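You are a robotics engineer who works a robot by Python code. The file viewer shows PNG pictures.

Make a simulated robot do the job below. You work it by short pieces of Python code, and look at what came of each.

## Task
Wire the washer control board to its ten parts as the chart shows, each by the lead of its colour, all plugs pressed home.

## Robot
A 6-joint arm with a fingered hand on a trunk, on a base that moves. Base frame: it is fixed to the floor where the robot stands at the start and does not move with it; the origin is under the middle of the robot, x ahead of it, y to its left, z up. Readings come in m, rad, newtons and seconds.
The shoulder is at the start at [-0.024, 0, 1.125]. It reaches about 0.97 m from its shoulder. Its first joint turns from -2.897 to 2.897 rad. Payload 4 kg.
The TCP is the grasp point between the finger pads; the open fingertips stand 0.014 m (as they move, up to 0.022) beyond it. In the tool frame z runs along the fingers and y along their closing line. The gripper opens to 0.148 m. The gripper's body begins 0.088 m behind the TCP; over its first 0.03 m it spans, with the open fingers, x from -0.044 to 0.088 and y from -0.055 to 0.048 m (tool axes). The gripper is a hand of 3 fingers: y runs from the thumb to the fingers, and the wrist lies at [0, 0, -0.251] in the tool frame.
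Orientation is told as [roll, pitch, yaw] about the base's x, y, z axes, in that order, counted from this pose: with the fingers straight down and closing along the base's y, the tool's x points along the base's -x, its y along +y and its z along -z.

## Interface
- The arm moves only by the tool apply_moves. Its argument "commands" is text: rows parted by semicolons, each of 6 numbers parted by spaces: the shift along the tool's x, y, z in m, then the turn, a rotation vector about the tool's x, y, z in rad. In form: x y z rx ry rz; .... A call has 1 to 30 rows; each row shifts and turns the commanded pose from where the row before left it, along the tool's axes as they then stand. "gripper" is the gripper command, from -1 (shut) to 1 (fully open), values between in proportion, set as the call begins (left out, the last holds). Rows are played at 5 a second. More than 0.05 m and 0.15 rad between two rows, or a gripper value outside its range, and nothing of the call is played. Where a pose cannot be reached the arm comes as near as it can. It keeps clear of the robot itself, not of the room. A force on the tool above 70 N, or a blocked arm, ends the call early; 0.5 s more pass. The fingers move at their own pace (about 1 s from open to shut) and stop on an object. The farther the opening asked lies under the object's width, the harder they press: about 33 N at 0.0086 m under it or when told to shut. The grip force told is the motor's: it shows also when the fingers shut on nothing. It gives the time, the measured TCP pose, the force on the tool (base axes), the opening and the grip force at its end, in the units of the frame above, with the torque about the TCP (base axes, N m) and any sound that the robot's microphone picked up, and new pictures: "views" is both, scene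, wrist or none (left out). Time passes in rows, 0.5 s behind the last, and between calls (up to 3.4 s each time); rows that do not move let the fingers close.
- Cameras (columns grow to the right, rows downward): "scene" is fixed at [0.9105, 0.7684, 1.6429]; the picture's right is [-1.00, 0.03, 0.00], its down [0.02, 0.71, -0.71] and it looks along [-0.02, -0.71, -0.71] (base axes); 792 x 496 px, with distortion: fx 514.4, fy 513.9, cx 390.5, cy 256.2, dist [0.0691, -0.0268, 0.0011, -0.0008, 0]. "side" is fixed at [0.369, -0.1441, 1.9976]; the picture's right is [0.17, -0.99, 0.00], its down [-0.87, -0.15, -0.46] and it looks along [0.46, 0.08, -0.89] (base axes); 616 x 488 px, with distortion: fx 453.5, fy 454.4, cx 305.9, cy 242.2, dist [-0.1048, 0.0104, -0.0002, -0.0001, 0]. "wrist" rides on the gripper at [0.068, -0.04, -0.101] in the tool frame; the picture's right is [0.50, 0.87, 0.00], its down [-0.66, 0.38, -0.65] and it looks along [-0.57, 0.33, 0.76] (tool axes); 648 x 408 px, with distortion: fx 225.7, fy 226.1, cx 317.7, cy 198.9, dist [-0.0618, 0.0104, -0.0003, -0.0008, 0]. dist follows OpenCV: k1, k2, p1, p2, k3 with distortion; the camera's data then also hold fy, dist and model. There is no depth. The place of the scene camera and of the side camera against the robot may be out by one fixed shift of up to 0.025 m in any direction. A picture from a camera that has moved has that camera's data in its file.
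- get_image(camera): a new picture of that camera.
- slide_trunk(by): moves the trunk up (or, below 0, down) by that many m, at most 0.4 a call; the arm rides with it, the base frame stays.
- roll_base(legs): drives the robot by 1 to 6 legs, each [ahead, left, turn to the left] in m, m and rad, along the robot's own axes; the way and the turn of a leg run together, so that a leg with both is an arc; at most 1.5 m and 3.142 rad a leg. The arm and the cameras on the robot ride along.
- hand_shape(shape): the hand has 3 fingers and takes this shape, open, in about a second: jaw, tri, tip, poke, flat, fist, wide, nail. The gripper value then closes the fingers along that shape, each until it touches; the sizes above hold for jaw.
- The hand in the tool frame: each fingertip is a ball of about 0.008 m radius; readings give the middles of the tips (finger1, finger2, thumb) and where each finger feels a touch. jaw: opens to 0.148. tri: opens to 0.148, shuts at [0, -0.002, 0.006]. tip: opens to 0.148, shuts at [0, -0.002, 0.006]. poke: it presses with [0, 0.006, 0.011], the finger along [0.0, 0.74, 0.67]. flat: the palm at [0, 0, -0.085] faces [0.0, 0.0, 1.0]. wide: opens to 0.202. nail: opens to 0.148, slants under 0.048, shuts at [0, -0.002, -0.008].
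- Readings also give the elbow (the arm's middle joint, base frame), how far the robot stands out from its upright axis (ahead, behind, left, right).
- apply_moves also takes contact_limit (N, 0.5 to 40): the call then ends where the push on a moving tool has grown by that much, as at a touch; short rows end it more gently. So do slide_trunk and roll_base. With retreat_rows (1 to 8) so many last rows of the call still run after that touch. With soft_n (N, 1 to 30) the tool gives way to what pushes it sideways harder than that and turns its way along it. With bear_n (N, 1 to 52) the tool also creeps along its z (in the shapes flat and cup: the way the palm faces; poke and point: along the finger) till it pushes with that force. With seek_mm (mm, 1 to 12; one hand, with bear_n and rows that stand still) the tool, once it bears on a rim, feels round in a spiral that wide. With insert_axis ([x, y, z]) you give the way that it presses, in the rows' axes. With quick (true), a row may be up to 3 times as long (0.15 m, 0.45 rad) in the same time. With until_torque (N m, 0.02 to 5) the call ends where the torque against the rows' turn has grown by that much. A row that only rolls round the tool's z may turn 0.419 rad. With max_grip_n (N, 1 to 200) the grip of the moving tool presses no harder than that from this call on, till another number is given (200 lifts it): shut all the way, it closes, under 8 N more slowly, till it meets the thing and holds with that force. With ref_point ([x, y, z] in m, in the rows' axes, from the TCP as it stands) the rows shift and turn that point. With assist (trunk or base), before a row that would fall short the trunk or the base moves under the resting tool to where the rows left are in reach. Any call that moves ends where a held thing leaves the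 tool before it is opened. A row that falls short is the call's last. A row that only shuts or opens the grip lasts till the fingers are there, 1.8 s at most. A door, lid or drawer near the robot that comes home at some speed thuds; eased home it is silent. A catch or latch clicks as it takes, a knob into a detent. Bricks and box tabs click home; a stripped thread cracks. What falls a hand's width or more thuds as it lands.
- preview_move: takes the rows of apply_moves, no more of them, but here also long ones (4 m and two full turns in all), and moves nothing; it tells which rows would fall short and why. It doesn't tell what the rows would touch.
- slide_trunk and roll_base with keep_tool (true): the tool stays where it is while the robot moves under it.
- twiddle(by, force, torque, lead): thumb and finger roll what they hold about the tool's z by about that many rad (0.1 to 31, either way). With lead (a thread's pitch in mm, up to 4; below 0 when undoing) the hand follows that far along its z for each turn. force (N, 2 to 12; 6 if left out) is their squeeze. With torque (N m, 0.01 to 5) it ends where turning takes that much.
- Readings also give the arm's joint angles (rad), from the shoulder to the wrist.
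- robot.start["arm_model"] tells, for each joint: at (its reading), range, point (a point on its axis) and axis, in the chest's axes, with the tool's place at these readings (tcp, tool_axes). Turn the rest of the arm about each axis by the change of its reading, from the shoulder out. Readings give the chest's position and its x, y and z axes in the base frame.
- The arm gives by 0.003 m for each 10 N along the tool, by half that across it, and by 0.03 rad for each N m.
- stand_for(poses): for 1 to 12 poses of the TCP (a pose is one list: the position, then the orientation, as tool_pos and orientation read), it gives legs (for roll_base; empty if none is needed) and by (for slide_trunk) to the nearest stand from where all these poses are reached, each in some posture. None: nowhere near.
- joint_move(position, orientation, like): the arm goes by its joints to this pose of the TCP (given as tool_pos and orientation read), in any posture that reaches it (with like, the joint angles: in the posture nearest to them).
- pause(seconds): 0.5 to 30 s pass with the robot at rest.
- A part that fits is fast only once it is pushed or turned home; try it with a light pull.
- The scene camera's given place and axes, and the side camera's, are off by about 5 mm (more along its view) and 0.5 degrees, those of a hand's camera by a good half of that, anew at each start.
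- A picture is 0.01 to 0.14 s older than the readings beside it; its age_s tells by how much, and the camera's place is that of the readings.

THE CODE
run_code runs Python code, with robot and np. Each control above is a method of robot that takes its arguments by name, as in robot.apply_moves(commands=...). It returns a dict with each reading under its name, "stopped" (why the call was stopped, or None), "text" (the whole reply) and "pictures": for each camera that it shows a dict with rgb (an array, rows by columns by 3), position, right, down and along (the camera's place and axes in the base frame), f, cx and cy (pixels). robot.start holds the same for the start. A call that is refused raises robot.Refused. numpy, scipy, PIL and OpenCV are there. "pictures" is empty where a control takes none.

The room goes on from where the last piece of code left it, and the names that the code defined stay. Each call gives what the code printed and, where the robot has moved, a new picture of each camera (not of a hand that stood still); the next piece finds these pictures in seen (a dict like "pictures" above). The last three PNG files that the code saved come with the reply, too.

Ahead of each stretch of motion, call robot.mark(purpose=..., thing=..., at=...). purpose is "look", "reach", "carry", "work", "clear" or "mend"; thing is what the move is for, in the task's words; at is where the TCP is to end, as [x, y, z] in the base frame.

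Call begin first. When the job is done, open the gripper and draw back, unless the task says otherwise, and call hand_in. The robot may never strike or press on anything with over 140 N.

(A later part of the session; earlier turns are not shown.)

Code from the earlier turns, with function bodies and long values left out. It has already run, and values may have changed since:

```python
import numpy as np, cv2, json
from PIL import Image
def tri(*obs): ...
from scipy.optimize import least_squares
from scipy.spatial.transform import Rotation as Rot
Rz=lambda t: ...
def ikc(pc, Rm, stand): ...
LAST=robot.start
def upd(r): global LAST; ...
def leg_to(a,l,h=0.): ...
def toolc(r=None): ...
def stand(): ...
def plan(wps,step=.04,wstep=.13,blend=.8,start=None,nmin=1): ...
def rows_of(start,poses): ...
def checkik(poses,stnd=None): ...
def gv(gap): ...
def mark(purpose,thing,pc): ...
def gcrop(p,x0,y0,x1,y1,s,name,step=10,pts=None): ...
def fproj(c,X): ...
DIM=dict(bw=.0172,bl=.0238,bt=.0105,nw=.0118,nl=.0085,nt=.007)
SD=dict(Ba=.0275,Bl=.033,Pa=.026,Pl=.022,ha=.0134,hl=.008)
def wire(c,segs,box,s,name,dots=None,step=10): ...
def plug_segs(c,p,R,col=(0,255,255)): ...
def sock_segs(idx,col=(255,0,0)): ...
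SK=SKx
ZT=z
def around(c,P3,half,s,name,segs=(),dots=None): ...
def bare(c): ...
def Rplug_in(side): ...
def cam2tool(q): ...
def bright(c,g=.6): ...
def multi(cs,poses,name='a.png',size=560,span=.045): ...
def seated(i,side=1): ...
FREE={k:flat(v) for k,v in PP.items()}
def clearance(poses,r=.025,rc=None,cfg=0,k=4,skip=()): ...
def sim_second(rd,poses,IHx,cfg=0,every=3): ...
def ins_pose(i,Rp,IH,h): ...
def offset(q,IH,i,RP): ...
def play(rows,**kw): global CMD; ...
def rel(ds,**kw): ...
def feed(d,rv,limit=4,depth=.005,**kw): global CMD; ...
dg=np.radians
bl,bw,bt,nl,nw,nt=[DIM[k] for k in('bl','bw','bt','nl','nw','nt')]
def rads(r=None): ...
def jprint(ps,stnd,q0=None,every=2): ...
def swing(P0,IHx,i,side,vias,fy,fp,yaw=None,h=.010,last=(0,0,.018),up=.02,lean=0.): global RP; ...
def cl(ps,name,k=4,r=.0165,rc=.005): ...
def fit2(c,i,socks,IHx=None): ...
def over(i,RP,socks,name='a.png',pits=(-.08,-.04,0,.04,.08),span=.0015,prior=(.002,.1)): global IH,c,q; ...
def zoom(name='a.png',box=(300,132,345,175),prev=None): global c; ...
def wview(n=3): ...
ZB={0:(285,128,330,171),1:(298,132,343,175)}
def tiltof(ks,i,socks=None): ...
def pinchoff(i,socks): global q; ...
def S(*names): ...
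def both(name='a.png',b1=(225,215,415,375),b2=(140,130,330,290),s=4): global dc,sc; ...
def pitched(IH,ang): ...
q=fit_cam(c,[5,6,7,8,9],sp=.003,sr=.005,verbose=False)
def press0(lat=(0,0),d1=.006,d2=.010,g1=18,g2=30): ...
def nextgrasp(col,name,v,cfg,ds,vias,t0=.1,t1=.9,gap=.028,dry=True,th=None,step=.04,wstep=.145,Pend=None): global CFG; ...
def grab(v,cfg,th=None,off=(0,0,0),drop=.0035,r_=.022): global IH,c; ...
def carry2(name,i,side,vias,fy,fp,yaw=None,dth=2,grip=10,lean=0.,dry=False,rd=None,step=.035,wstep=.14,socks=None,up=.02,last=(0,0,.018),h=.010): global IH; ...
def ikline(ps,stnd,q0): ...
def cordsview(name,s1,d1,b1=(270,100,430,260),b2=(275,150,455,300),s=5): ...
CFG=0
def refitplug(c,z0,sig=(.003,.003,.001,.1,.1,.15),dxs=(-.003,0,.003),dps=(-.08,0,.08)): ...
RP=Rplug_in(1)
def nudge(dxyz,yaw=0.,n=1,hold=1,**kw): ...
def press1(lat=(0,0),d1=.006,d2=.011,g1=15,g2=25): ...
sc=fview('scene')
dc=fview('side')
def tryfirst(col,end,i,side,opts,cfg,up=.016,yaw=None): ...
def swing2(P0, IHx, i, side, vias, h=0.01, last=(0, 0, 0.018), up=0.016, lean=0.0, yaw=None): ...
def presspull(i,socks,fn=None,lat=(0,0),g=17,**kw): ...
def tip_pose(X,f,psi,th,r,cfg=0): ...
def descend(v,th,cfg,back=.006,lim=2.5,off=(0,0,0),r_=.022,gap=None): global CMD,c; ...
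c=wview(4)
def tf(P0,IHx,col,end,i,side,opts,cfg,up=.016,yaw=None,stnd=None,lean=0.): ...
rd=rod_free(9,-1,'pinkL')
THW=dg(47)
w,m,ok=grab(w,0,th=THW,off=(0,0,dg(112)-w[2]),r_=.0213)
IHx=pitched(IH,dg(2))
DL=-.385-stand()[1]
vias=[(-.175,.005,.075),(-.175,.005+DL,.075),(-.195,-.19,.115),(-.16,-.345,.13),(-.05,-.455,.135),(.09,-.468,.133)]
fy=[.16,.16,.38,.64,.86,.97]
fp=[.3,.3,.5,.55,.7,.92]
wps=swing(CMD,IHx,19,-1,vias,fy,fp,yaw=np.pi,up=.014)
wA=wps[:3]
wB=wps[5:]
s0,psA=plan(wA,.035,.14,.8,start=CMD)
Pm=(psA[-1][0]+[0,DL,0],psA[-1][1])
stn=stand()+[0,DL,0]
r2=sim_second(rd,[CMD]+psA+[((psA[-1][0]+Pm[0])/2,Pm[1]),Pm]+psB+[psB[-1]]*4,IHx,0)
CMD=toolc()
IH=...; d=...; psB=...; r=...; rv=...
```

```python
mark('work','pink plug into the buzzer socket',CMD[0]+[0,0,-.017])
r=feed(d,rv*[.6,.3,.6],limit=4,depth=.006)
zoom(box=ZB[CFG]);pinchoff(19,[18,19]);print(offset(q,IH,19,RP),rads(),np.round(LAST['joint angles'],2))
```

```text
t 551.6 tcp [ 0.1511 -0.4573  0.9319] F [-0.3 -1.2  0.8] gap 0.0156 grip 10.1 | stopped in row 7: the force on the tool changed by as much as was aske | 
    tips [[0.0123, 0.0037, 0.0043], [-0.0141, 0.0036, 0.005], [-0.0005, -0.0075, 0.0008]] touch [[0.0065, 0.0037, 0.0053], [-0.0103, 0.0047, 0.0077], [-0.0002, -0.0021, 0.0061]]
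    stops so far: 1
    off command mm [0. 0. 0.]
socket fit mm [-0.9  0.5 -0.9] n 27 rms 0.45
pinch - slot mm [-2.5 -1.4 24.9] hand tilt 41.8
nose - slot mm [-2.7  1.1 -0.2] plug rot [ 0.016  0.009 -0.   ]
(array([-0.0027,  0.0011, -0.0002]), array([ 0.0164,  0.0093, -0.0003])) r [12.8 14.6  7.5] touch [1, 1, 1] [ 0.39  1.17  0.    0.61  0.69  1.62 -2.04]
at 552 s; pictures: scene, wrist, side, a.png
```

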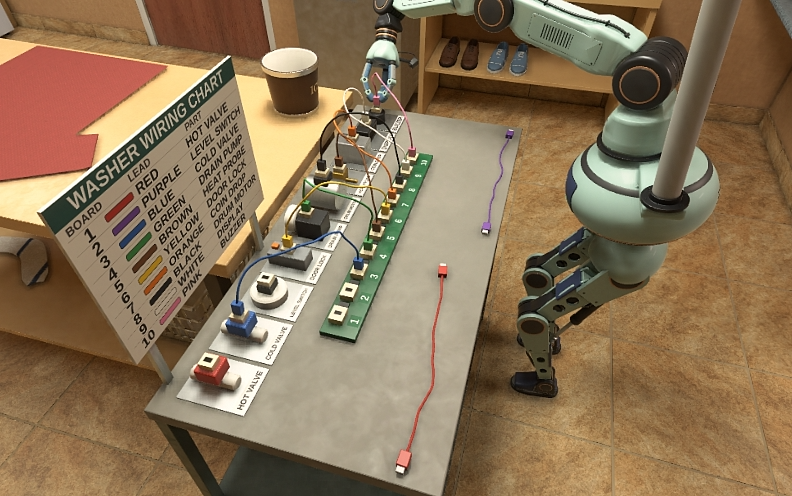

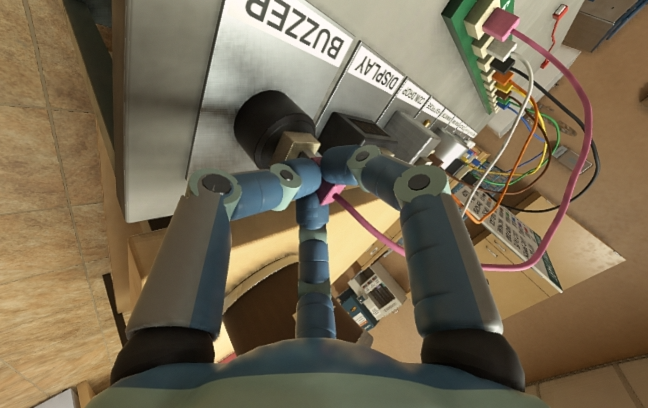

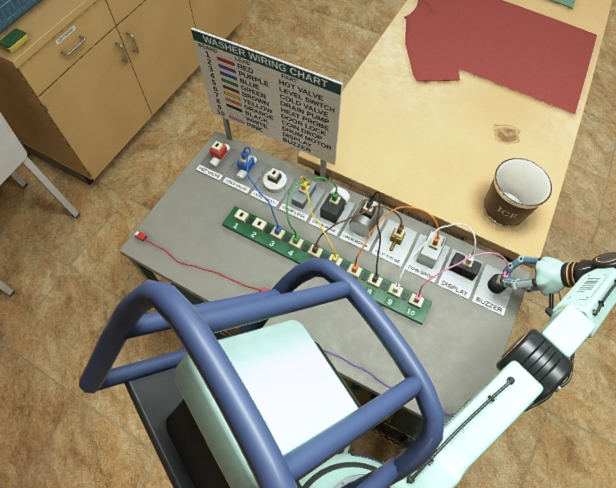

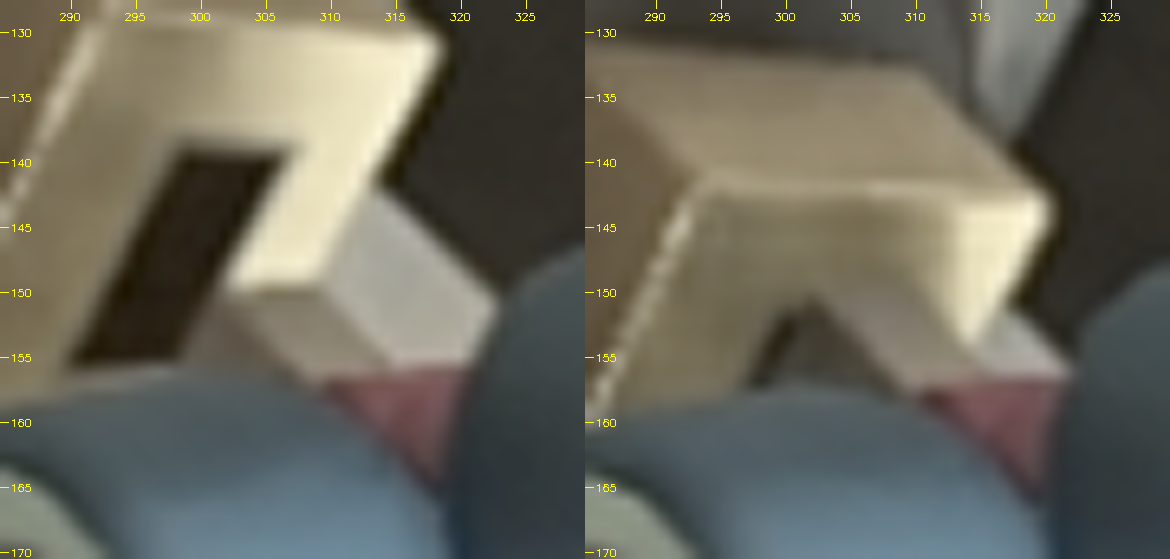

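```python
r=rel([[.0018,-.0010,.0010]]+[[0,0,-.0015]]*5,contact_limit=4.5)
zoom(box=ZB[CFG]);pinchoff(19,[18,19]);print(offset(q,IH,19,RP))
```

```text
t 553.1 tcp [ 0.1532 -0.4588  0.9308] F [0.1 0.  1.1] gap 0.0151 grip 9.6 | stopped in row 5: the force on the tool changed by as much as was aske | 
    tips [[0.0121, 0.0039, 0.0032], [-0.0141, 0.0036, 0.005], [-0.0005, -0.0075, 0.0008]] touch [[0.0071, 0.004, 0.0051], [-0.0106, 0.0046, 0.0064], [0.0008, -0.0015, 0.0062]]
    stops so far: 1
    off command mm [0. 0. 0.]
socket fit mm [-0.2  0.2 -1.6] n 28 rms 0.52
pinch - slot mm [-0.4 -3.  24.1] hand tilt 41.8
nose - slot mm [-0.7 -0.2 -1.5] plug rot [ 0.016  0.009 -0.   ]
(array([-0.0007, -0.0002, -0.0015]), array([ 0.0165,  0.0091, -0.0004]))
at 553 s; pictures: scene, wrist, side, a.png
```

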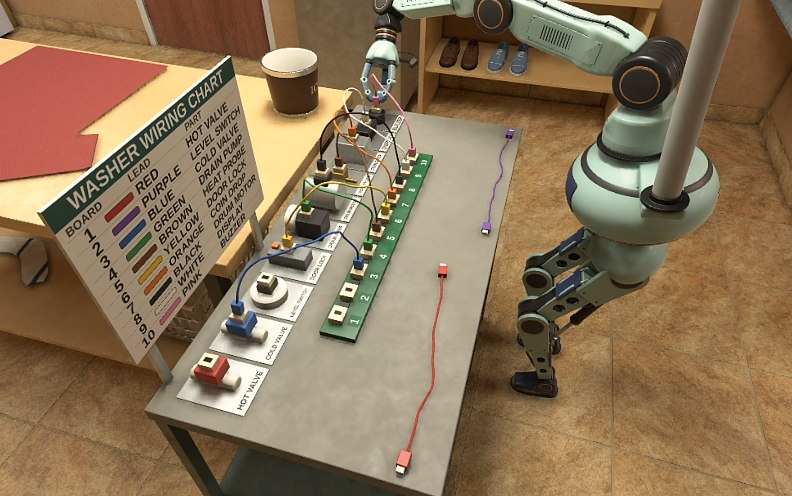

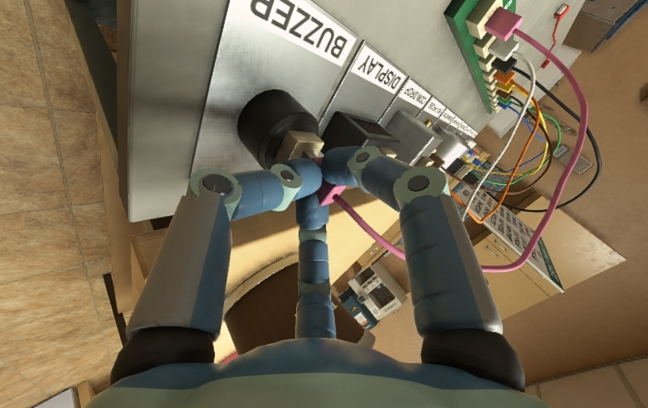

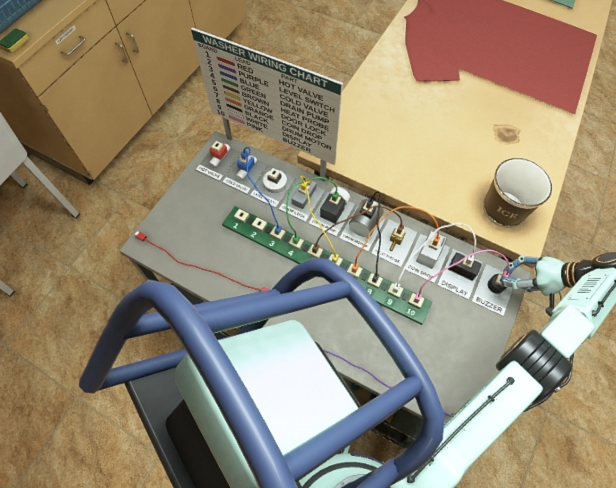

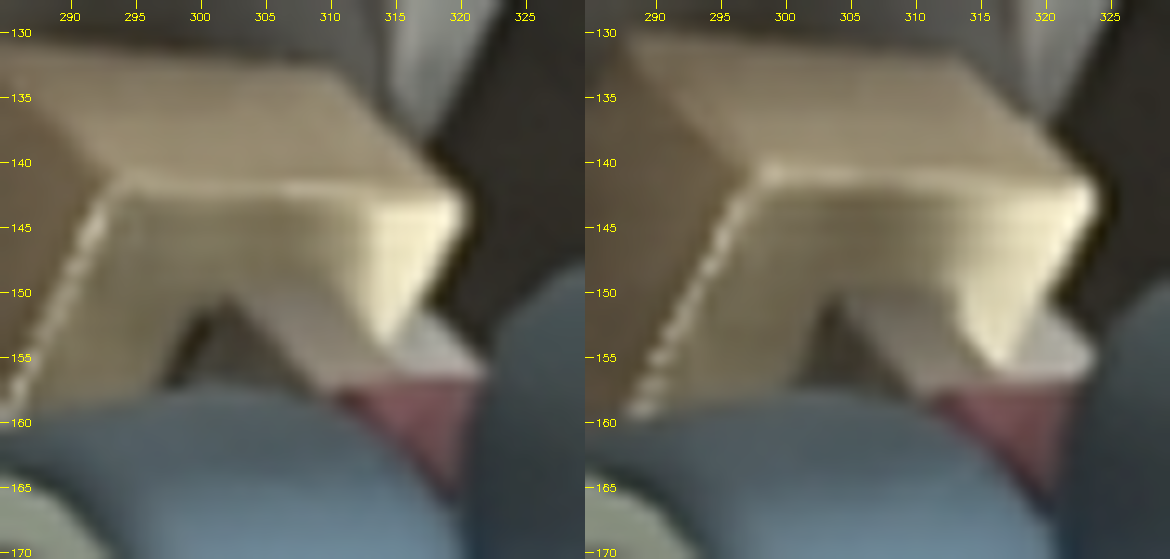

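```python
r=rel([[.0012,.0003,.0012]]+[[0,0,-.0015]]*5,contact_limit=4.5)
zoom(box=ZB[CFG]);pinchoff(19,[18,19]);print(offset(q,IH,19,RP))
```

```text
t 554.8 tcp [ 0.1527 -0.4584  0.9286] F [ 1.1 -0.4 -0.3] gap 0.0152 grip 9.5 | stopped in row 6: the force on the tool changed by as much as was aske | 
    tips [[0.0117, 0.0028, 0.0041], [-0.0145, 0.0024, 0.0049], [0.0003, -0.0071, 0.0017]] touch [[0.007, 0.0026, 0.0043], [-0.0094, 0.0041, 0.007], [0.0011, -0.0025, 0.0072]]
    stops so far: 1
    off command mm [0. 0. 0.]
socket fit mm [ 0.4  0.2 -1.2] n 35 rms 0.52
pinch - slot mm [ 1.5 -2.8 22.5] hand tilt 41.9
nose - slot mm [ 0.9  0.6 -2. ] plug rot [ 0.019  0.009 -0.004]
(array([ 0.0009,  0.0006, -0.002 ]), array([ 0.0186,  0.0093, -0.0041]))
at 555 s; pictures: scene, wrist, side, a.png
```

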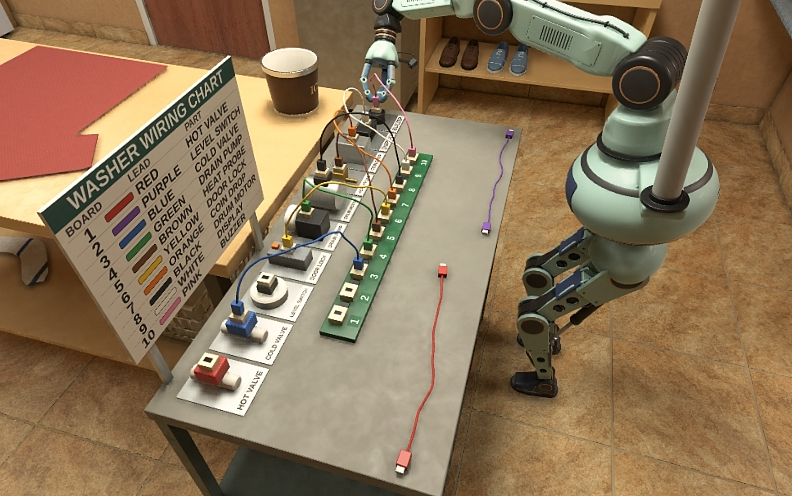

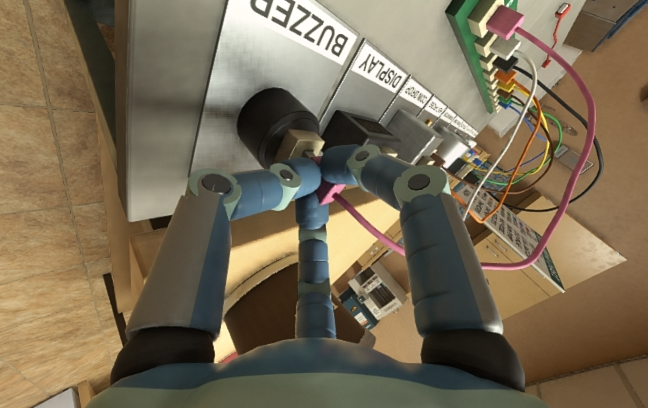

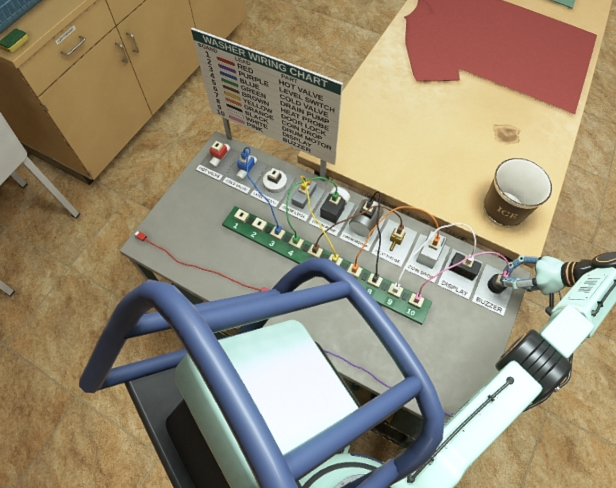

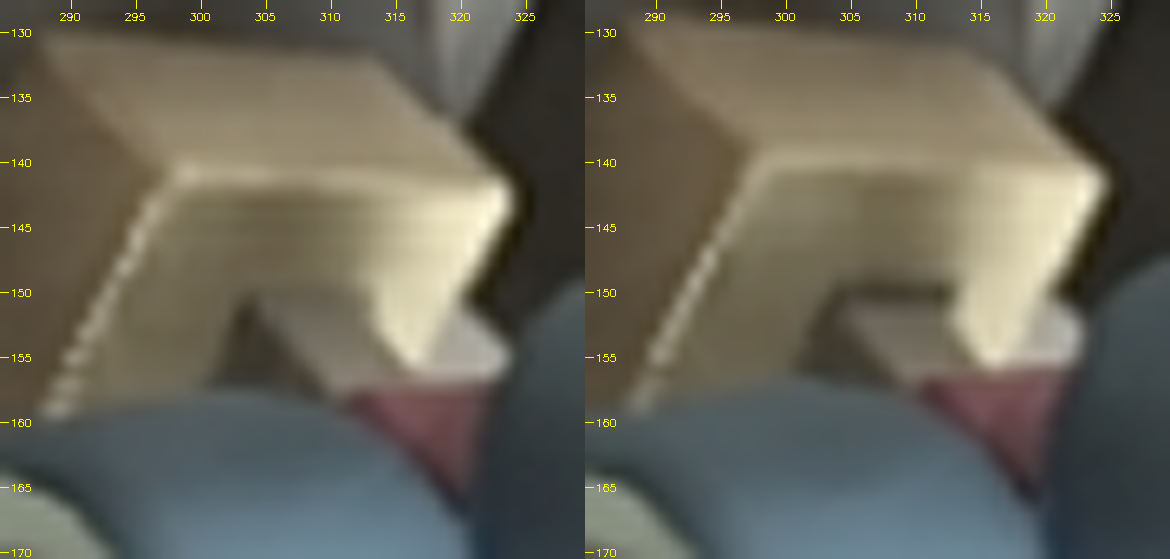

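```python
ok=presspull(19,[18,19],fn=press0,lat=(-.0003,0));print(ok)
```

```text
t 555.6 tcp [ 0.153  -0.459   0.9266] F [ 1.7 -1.9  7.6] gap 0.016 grip 18.1 |  | 
    tips [[0.0119, 0.004, 0.0036], [-0.0145, 0.0024, 0.0049], [-0.0001, -0.0049, 0.0]] touch [[0.0071, 0.0038, 0.0063], [-0.0112, 0.005, 0.0096], [0.0041, -0.0036, 0.0082]]
    stops so far: 1
    off command mm [ 0.6 -0.5  4. ]
snap False r [12.6 14.7  4.9] touch [1, 1, 1]
t 556.7 tcp [ 0.1532 -0.4602  0.9222] F [ 0.4 -6.8 14.1] gap 0.0071 grip 20.1 |  | 
    tips [[0.0121, -0.0013, 0.0031], [-0.0141, -0.0019, 0.0042], [-0.0002, 0.0062, -0.0072]] touch [[0.0065, 0.0021, 0.0114], [-0.0103, -0.0001, 0.0122], [-0.0027, 0.0103, 0.0012]]
    stops so far: 1
    off command mm [ 0.8 -1.7  9.6]
snap False r [12.2 14.2  6.2] touch [1, 1, 1]
socket fit mm [-1.3  0.1 -1.2] n 8 rms 0.14
pinch - slot mm [-0.7 -9.2 12.3] hand tilt 42.2
False
at 557 s; pictures: scene, wrist, side, a.png
```

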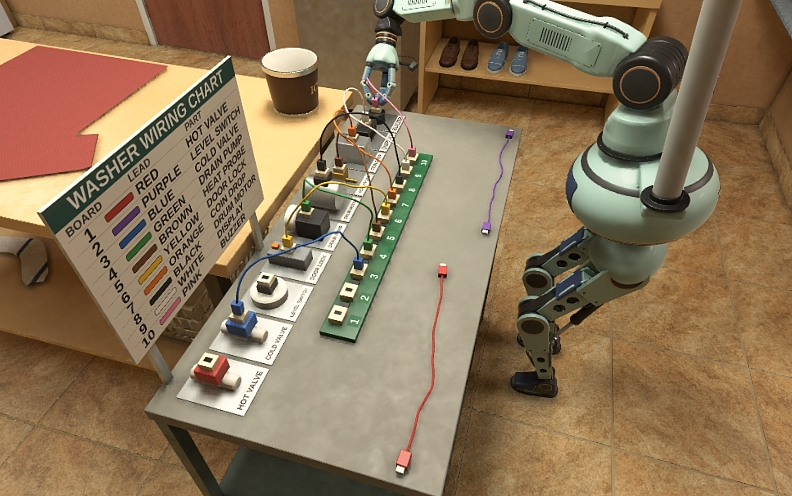

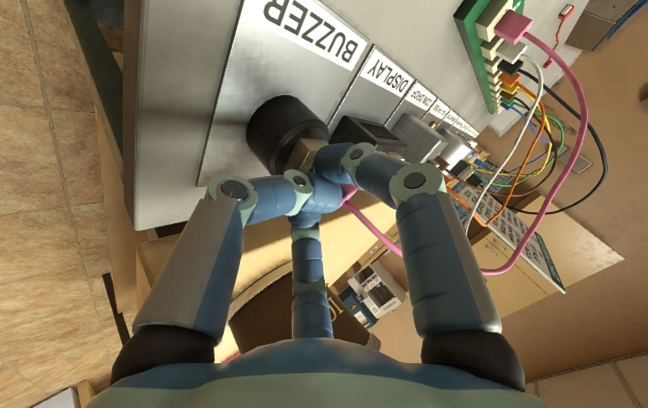

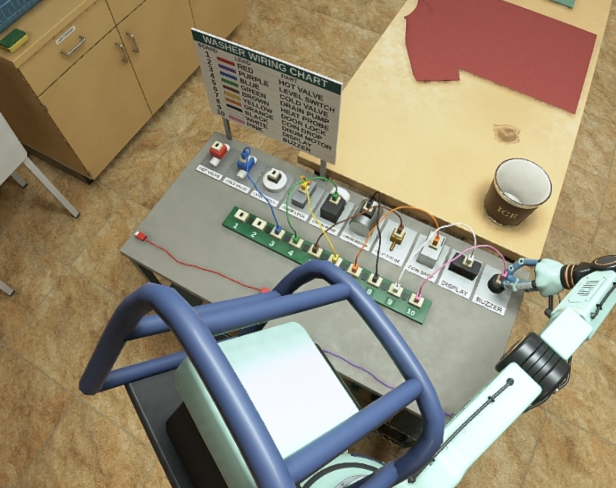

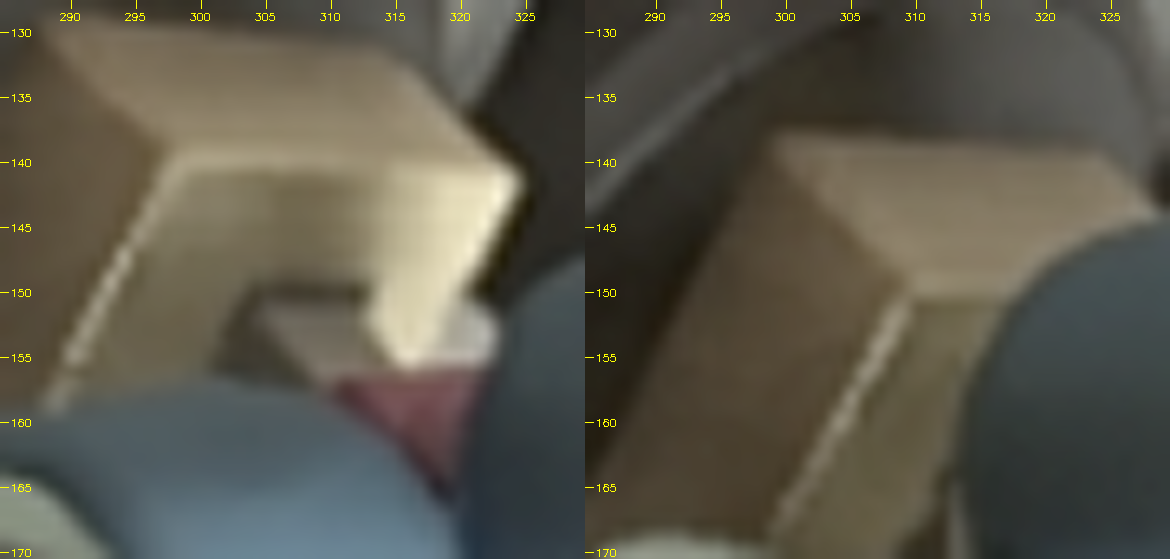

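```python
c=wview(5)
around(c,SK[19]+[0,0,.015],55,8,'a.png',sock_segs([19])+plug_segs(c,*seated(19,-1)))
both('b.png',b1=(355,80,405,130),b2=(475,250,525,300),s=14)
gcrop(dict(c,rgb=bright(c,.6)),280,130,380,230,9,'c.png',10)
p,R=cam2tool(q);print(np.round((np.array(LAST['fingertips'])@R.T+p-SK[19])*1e3,1));print(np.round((np.array(LAST['touch'])@R.T+p-SK[19])*1e3,1))
S('refitplug','airgrasp','letgo','away','pivot2','press1')
```

```text
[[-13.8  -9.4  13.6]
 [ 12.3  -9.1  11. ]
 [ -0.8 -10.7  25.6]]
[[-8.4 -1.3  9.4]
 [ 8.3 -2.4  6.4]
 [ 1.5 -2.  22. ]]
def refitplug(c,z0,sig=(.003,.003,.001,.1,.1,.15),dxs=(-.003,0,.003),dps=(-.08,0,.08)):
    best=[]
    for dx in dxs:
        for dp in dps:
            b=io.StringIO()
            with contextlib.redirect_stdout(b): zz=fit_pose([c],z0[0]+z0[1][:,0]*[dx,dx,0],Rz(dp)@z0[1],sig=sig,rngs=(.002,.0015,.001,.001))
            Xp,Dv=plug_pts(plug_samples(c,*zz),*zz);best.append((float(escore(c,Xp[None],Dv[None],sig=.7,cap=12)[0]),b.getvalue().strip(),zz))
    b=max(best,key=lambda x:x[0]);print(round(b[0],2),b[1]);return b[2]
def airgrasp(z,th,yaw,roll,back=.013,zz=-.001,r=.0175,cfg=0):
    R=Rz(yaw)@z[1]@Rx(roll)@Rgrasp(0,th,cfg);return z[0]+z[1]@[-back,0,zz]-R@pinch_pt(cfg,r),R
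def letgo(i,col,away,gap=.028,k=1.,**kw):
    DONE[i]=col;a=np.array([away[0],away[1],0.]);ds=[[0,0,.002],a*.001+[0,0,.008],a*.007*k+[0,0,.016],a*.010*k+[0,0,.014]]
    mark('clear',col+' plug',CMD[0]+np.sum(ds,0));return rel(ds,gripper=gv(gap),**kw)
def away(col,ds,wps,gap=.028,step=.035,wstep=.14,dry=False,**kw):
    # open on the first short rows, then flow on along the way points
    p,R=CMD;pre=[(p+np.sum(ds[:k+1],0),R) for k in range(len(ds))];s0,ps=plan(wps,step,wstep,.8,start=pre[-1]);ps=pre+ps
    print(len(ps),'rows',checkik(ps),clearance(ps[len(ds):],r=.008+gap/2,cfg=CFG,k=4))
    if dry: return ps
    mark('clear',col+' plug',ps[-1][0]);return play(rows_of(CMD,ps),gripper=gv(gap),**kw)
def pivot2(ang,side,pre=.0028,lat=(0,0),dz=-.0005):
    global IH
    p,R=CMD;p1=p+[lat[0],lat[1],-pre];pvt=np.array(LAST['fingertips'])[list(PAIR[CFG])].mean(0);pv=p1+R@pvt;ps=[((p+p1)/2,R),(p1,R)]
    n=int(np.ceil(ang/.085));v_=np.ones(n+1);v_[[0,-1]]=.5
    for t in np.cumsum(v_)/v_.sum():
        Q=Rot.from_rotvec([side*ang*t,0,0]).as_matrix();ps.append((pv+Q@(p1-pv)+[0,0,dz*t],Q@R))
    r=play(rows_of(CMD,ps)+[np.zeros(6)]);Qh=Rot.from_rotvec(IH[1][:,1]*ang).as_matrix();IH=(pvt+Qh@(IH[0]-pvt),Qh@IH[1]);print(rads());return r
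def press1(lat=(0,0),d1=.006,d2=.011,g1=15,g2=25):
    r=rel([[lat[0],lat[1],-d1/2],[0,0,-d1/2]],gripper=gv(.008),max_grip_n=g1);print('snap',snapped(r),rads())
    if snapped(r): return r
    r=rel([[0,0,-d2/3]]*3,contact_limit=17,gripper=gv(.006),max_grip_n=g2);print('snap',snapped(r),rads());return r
at 557 s; pictures: a.png, b.png, c.png
```

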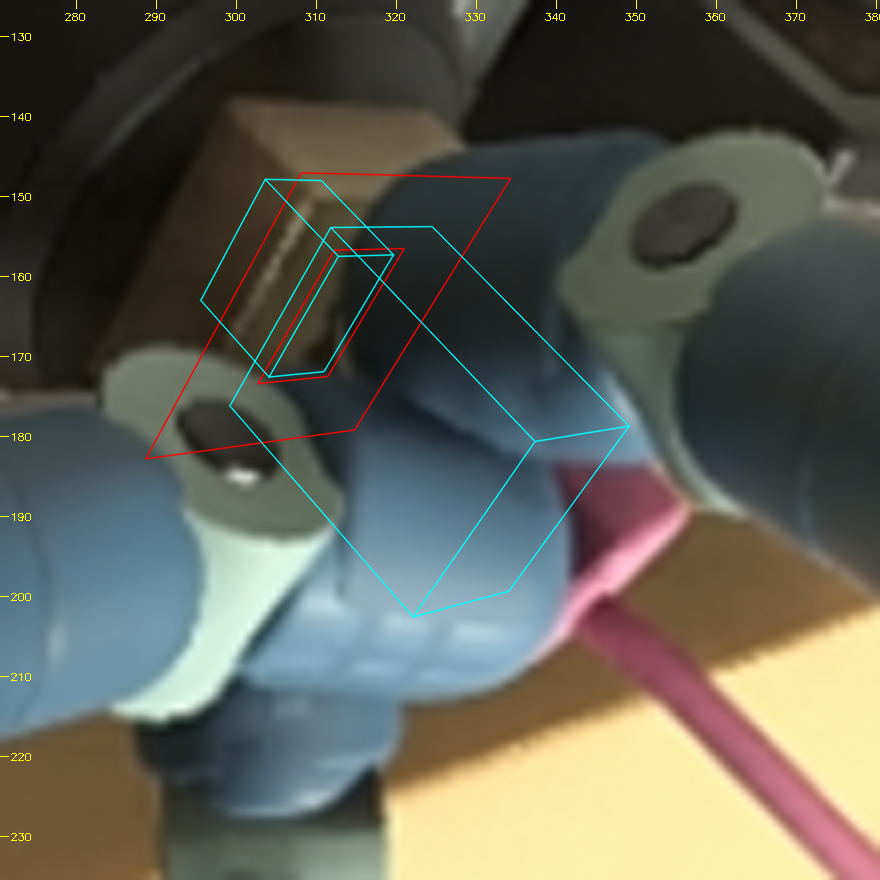

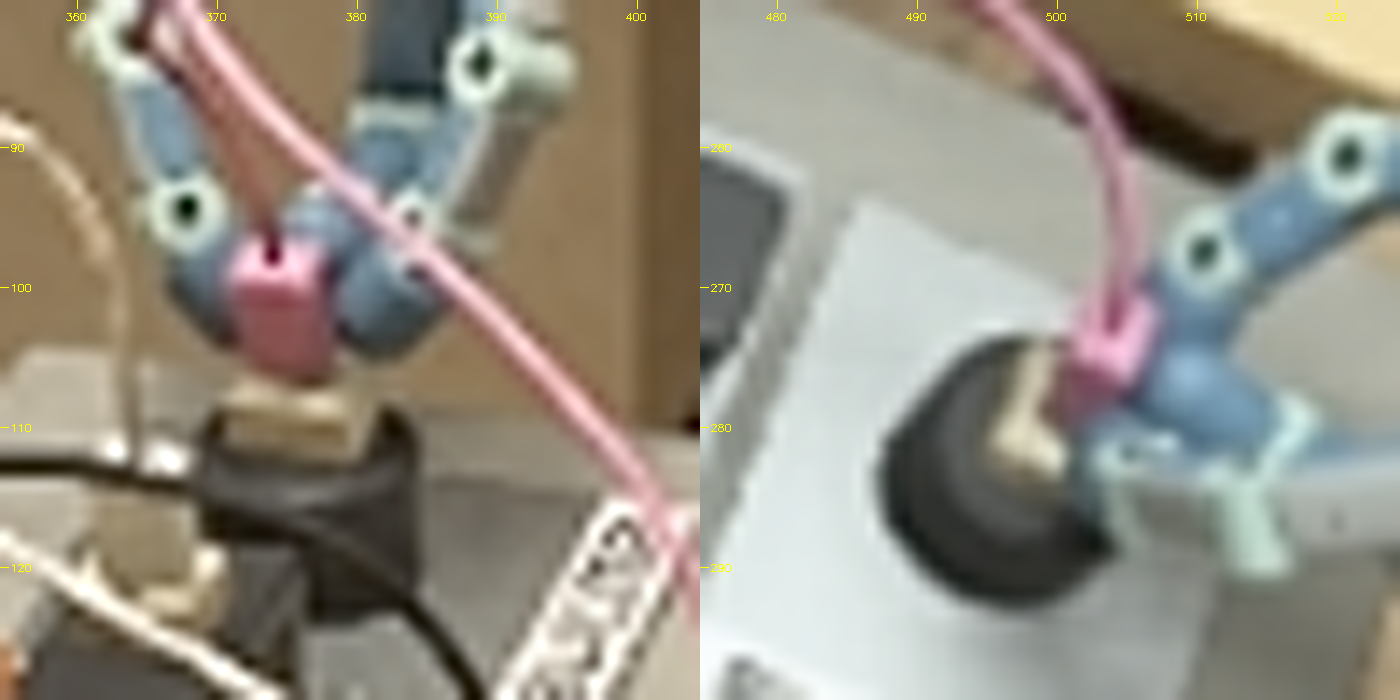

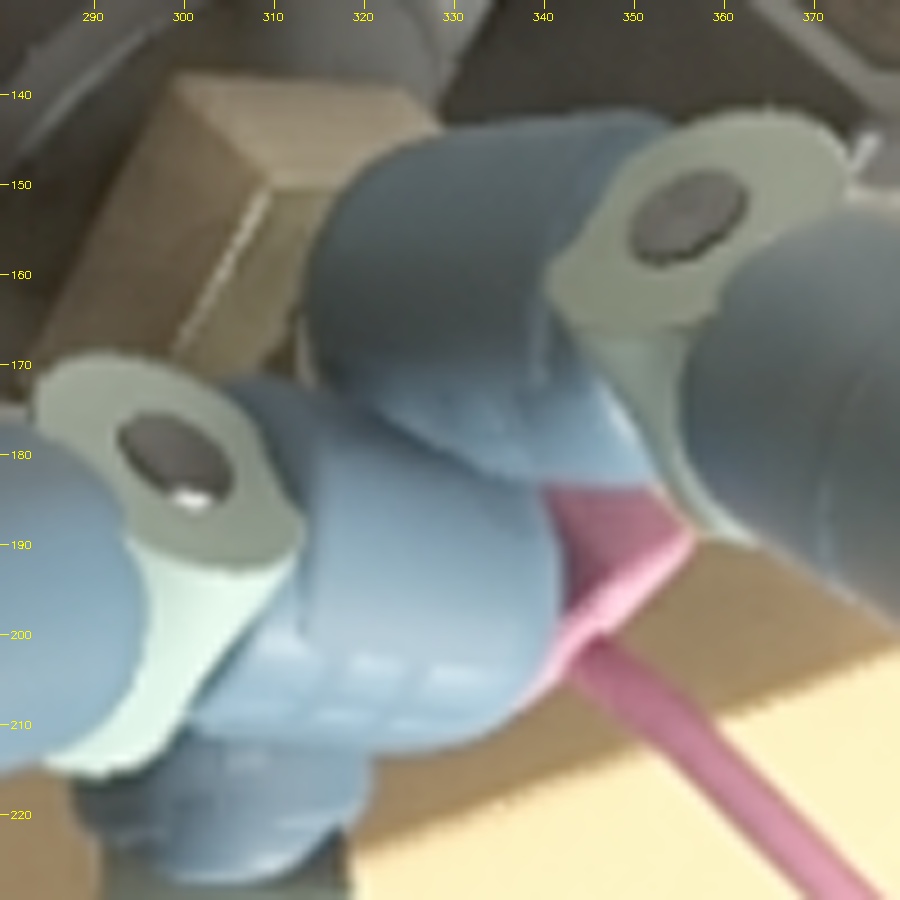

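```python
S('tiltof','fit_pose')
def tri2(us,ud): return (tri((sc,us),(dc,ud))[0]-SK[19])*1e3
ks,_z=tiltof([sc,dc],19)
print('cord exit',tri2((373.9,98.3),(503.8,273.3)))
for k in ks: print(np.round(fproj(k,np.array([SK[19],SK[19]+[0,0,.0232]])),1))
multi(ks,[_z],'a.png',700,.04)
```

```text
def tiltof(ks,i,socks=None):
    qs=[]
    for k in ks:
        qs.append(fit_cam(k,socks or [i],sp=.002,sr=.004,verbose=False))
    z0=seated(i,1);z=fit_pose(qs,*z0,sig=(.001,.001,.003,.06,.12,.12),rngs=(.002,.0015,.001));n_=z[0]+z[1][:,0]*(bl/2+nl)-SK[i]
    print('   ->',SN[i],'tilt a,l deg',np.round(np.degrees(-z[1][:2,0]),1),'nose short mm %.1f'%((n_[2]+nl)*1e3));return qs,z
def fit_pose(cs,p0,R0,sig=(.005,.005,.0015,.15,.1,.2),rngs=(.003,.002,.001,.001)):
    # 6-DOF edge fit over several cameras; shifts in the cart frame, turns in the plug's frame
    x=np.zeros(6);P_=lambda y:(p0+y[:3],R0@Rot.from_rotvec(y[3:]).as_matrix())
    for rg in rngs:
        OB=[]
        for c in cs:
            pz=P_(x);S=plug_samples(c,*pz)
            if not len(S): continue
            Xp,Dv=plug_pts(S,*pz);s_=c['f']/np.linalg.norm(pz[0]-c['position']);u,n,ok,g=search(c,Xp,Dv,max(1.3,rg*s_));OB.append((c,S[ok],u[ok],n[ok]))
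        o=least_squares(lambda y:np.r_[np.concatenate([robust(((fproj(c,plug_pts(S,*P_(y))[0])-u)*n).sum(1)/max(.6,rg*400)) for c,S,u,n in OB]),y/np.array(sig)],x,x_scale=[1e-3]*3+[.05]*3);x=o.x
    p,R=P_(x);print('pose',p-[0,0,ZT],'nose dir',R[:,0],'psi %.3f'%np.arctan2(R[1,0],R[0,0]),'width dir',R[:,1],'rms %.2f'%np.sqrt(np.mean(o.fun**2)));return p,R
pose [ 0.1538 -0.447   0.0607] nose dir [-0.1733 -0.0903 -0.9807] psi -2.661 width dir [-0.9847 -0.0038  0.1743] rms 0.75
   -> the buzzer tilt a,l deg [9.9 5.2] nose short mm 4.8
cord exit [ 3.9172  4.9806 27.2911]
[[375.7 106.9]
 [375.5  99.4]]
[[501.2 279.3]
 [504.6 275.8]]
at 557 s; pictures: a.png
```

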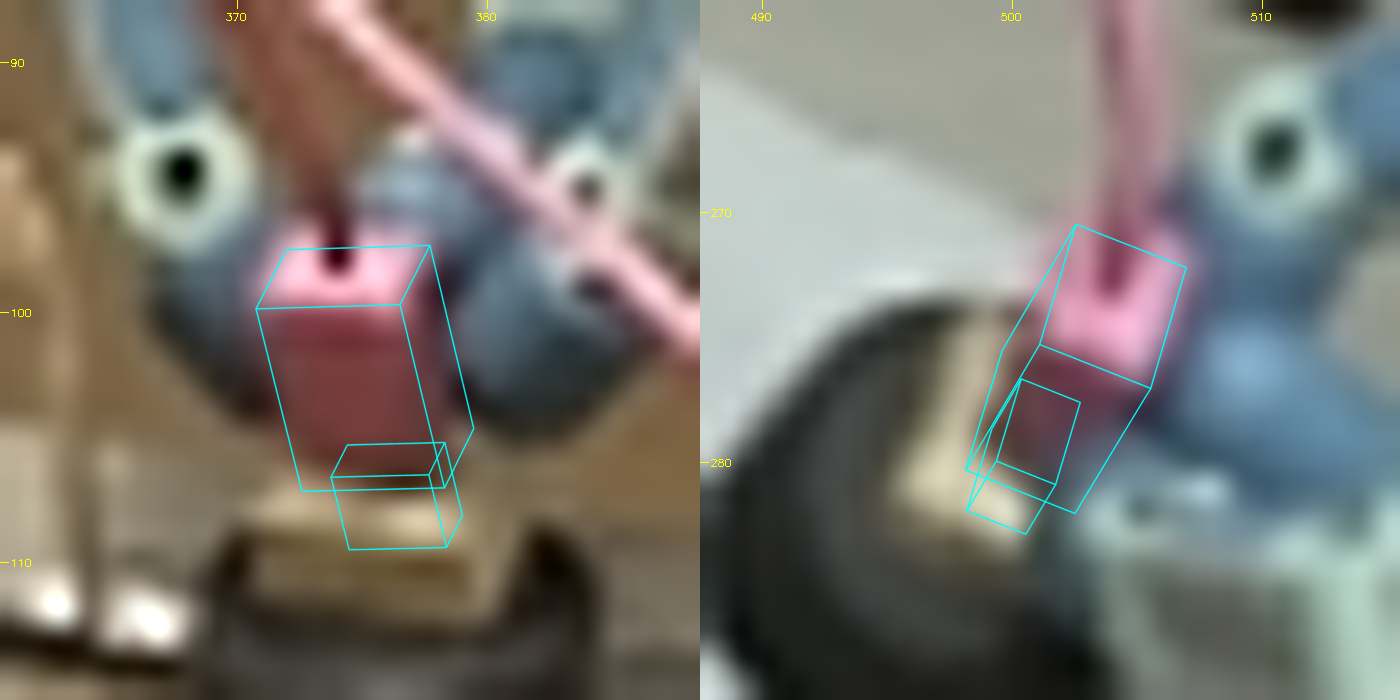

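```python
print(SD if not isinstance(SD,dict) else SD)
mark('mend','pink plug at the buzzer',CMD[0]+[0,-.001,.008])
r=rel([[0,-.0005,.0025],[0,-.0005,.0025],[0,0,.002],[0,0,0],[0,0,0]],max_grip_n=10)
print(rads(),LAST.get('mean force'))
c=wview(5);gcrop(dict(c,rgb=bright(c,.6)),280,130,380,230,9,'c.png',10)
both('b.png',b1=(355,80,405,130),b2=(475,250,525,300),s=14);ks,_z=tiltof([sc,dc],19)
```

```text
{'Ba': np.float64(0.028132139615304492), 'Bl': np.float64(0.03430647945786091), 'Pa': np.float64(0.026733337680906046), 'Pl': np.float64(0.024562250992034233), 'ha': np.float64(0.01306061073988952), 'hl': np.float64(0.008211444394131287)}
t 557.8 tcp [ 0.1547 -0.4608  0.9187] F [ 2.6 -1.5 -1. ] gap 0.0133 grip 9.9 | stopped in row 4: the held thing left the tool; the commanded pose is  | 
    tips [[0.012, -0.0018, 0.0029], [-0.0124, -0.0014, 0.0031], [-0.0002, -0.0001, -0.0023]] touch [None, [-0.0083, 0.0012, 0.0077], None]
    stops so far: 1
    off command mm [0. 0. 0.]
r [12.1 12.5  0.2] touch [0, 1, 0] None
pose [ 0.1537 -0.4499  0.0595] nose dir [-0.1746 -0.0233 -0.9844] psi -3.009 width dir [-0.981   0.0901  0.1718] rms 0.85
   -> the buzzer tilt a,l deg [10.   1.3] nose short mm 3.5
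at 559 s; pictures: scene, wrist, side, c.png, b.png
```

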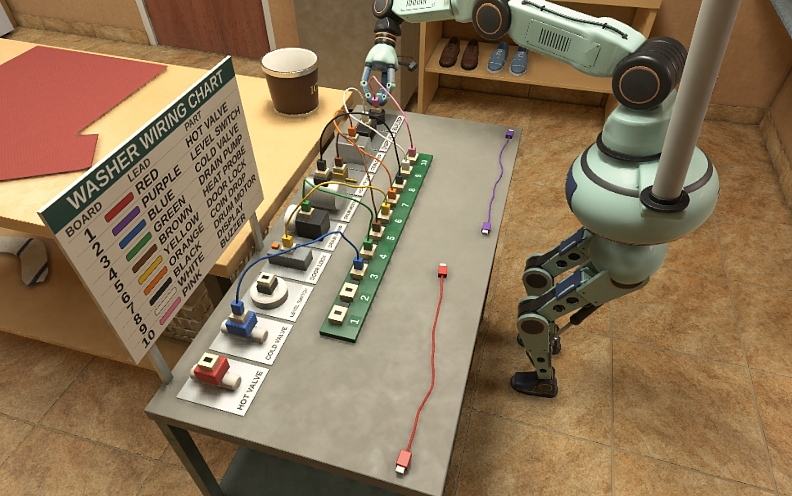

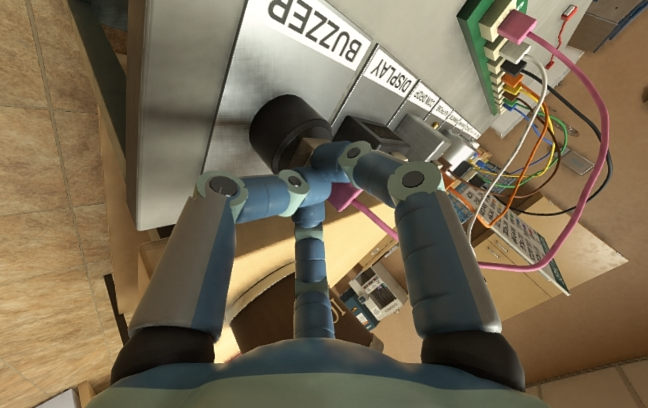

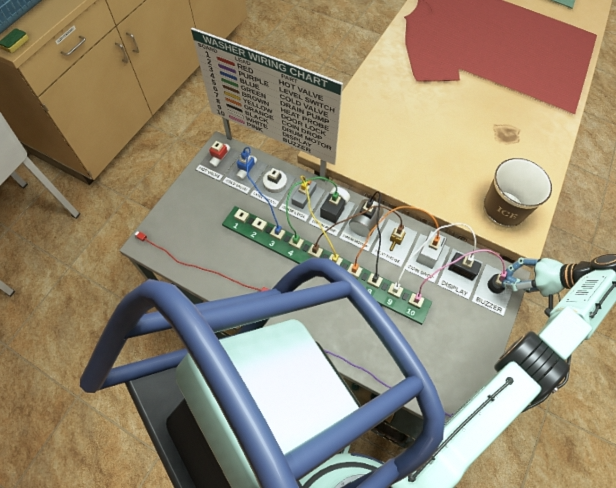

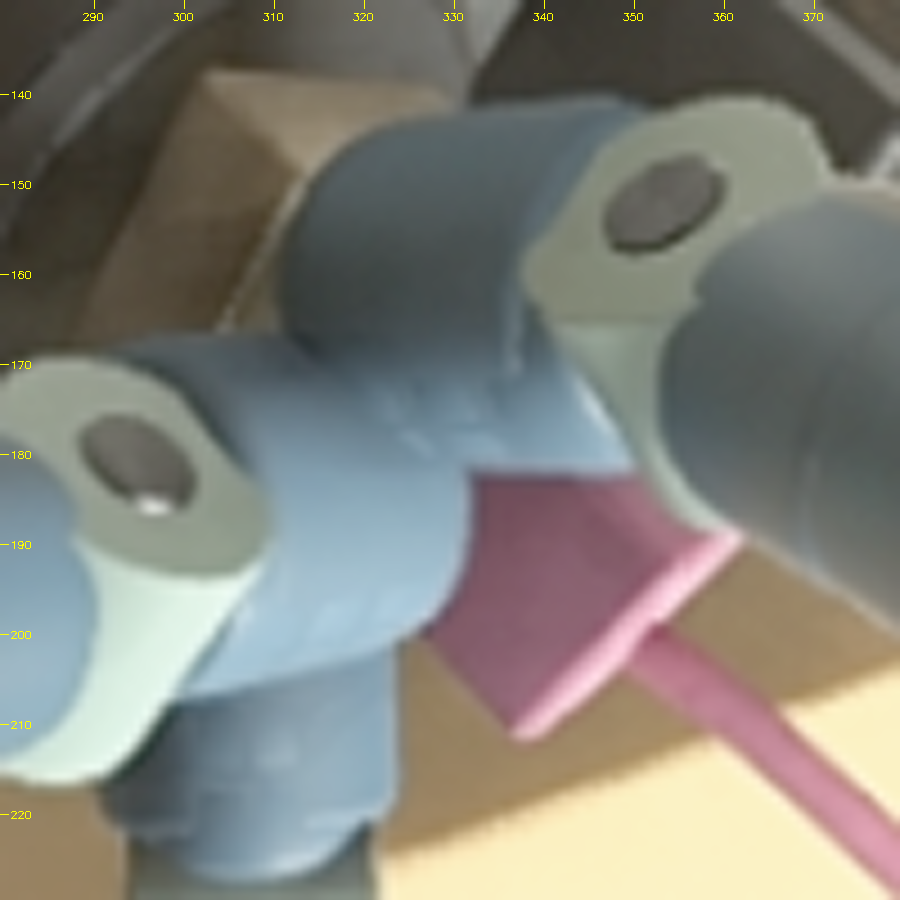

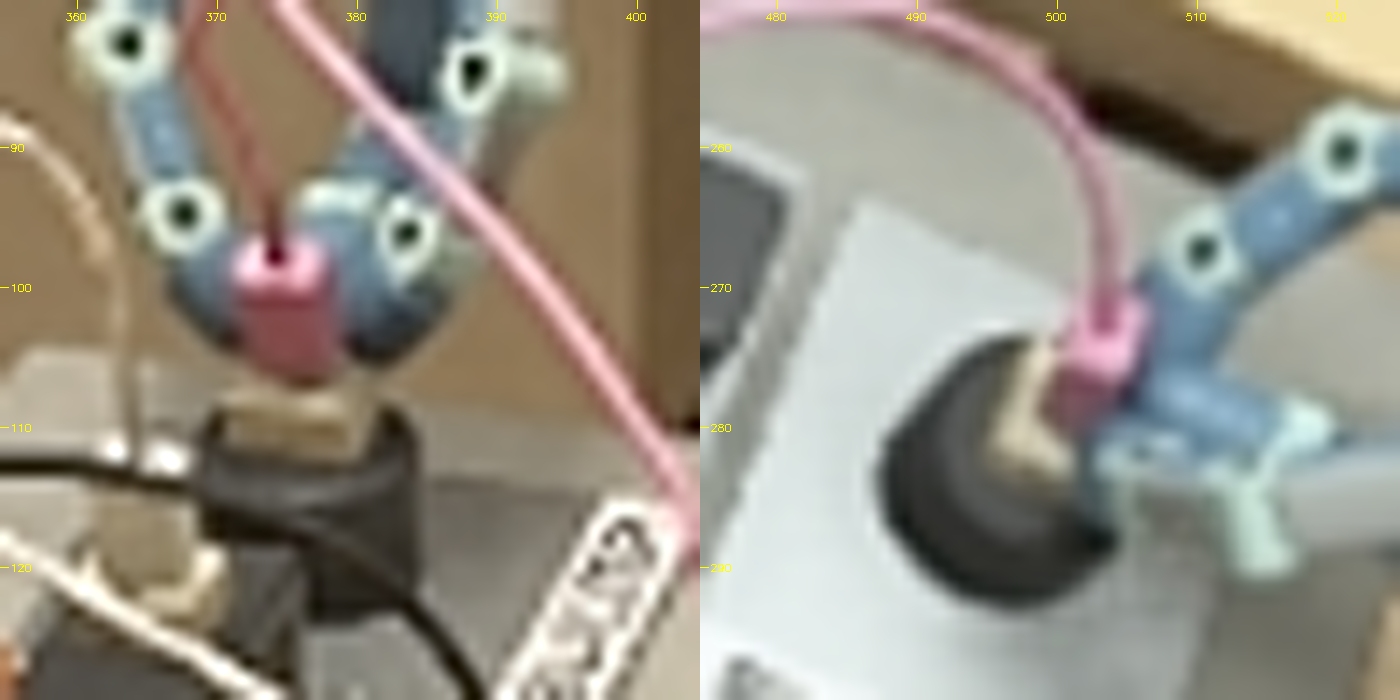

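```python
q=fit2(c,19,[18,19])
def standing(i,ta,tl,yaw,short,side=-1):
    R=Rot.from_rotvec([-dg(tl),dg(ta),0]).as_matrix()@Rz(dg(yaw))@Rplug_in(side)
    return SK[i]-R[:,0]*(bl/2+short),R
obs=[]
def corners(z): return np.array([z[0]+z[1]@[-bl/2,sy*bw/2,sz*bt/2] for sy in(-1,1) for sz in(1,-1)]+[z[0]+z[1]@[-bl/2,0,0]])
z=standing(19,8,12,0,.006);print(np.round(fproj(q,corners(z)),1),np.round((corners(z)-SK[19])*1e3,1))
for k in ks: print(np.round(fproj(k,corners(z)),1))
Image.fromarray(np.hstack([wire(dict(q,rgb=bright(q,.6)),sock_segs([19])+plug_segs(bare(q),*z),(285,130,385,230),8,None,step=10)]+[wire(k,sock_segs([19])+plug_segs(k,*z),b,25,None,step=10) for k,b in zip(ks,((360,86,392,118),(487,260,519,292)))])).save('a.png')
```

```text
socket fit mm [ 3.5 -2.3 -0.1] n 4 rms 0.41
[[358.7 191.5]
 [366.  186. ]
 [339.6 209.4]
 [347.7 203.1]
 [352.8 197.7]] [[-4.4  0.3 30.7]
 [-4.6 12.  28.2]
 [12.7  0.1 28.3]
 [12.5 11.8 25.8]
 [ 4.   6.  28.3]]
[[376.8  97.4]
 [375.6 100.2]
 [371.1  97.3]
 [369.9 100.1]
 [373.4  98.7]]
[[504.9 275.9]
 [500.3 274.4]
 [506.5 271. ]
 [502.  269.5]
 [503.5 272.7]]
at 559 s; pictures: none, as the robot has not moved
```

```python
Pa,Pl=SD['Pa'],SD['Pl']
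def camshift(c,dx): return dict(c,position=c['position']+dx)
def resid(x):
    z=standing(19,x[0],x[1],x[2],x[3]*1e-3);z=(z[0]+[x[4]*1e-3,x[5]*1e-3,0],z[1]);C=corners(z);k=camshift(c,x[6:9]*1e-3)
    o=[(fproj(k,C[[2,4]])-[[337.0,211.8],[351,199.5]]).ravel(),(fproj(k,C[[1]])-[362.8,188.3]).ravel()*.7,
       (fproj(k,np.array([SK[19]+[-Pa/2,-Pl/2,0]]))-[312.6,149.3]).ravel(),
       (fproj(ks[0],C[[4]])-[374.1,98.4]).ravel()*2,(fproj(ks[1],C[[4]])-[503.2,273.0]).ravel()*2,x[4:6]/.6,(x[6:9]-[1.3,0,1.2])/1.5,[x[2]/6]]
    return np.concatenate(o)
o=least_squares(resid,[8,12,0,6,0,0,0,0,0]);print(o.x.round(1),o.fun.round(1))
x=o.x;z=standing(19,x[0],x[1],x[2],x[3]*1e-3);z=(z[0]+[x[4]*1e-3,x[5]*1e-3,0],z[1]);q=camshift(c,x[6:9]*1e-3);ZP=z
Image.fromarray(np.hstack([wire(dict(q,rgb=bright(q,.6)),sock_segs([19])+plug_segs(bare(q),*z),(285,130,385,230),8,None,step=10)]+[wire(k,sock_segs([19])+plug_segs(k,*z),b,25,None,step=10) for k,b in zip(ks,((360,86,392,118),(487,260,519,292)))])).save('b.png')
p,R=cam2tool(q);print(np.round((np.array(LAST['fingertips'])@R.T+p-z[0])@z[1]*1e3,1))
```

```text
[ 4.2 11.7 -1.4  6.2 -0.2  0.1  0.  -0.7  0.1] [ 0.6  0.5 -0.7  0.4  0.  -0.5  0.  -0.9 -0.1  0.6  0.1  0.5 -0.3  0.2 -0.9 -0.5 -0.7 -0.2]
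[[  9.  -11.5  12.9]
 [  8.5  12.9  11.7]
 [  4.4   0.8  15.6]]
at 559 s; pictures: none, as the robot has not moved
```

View /tmp/b.png

```text
The path /tmp/b.png does not exist. Please provide a valid path.
```

```python
Image.fromarray(np.hstack([wire(dict(q,rgb=bright(q,.6)),sock_segs([19])+plug_segs(bare(q),*z),(285,130,385,230),8,None,step=10)]+[wire(k,sock_segs([19])+plug_segs(k,*z),b,25,None,step=10)[:,100:700] for k,b in zip(ks,((360,86,392,118),(487,260,519,292)))])).resize((1700,680)).save('a.png')
import os;print(os.getcwd())
```

```text
/workdir/runs/start0
at 559 s; pictures: a.png
```

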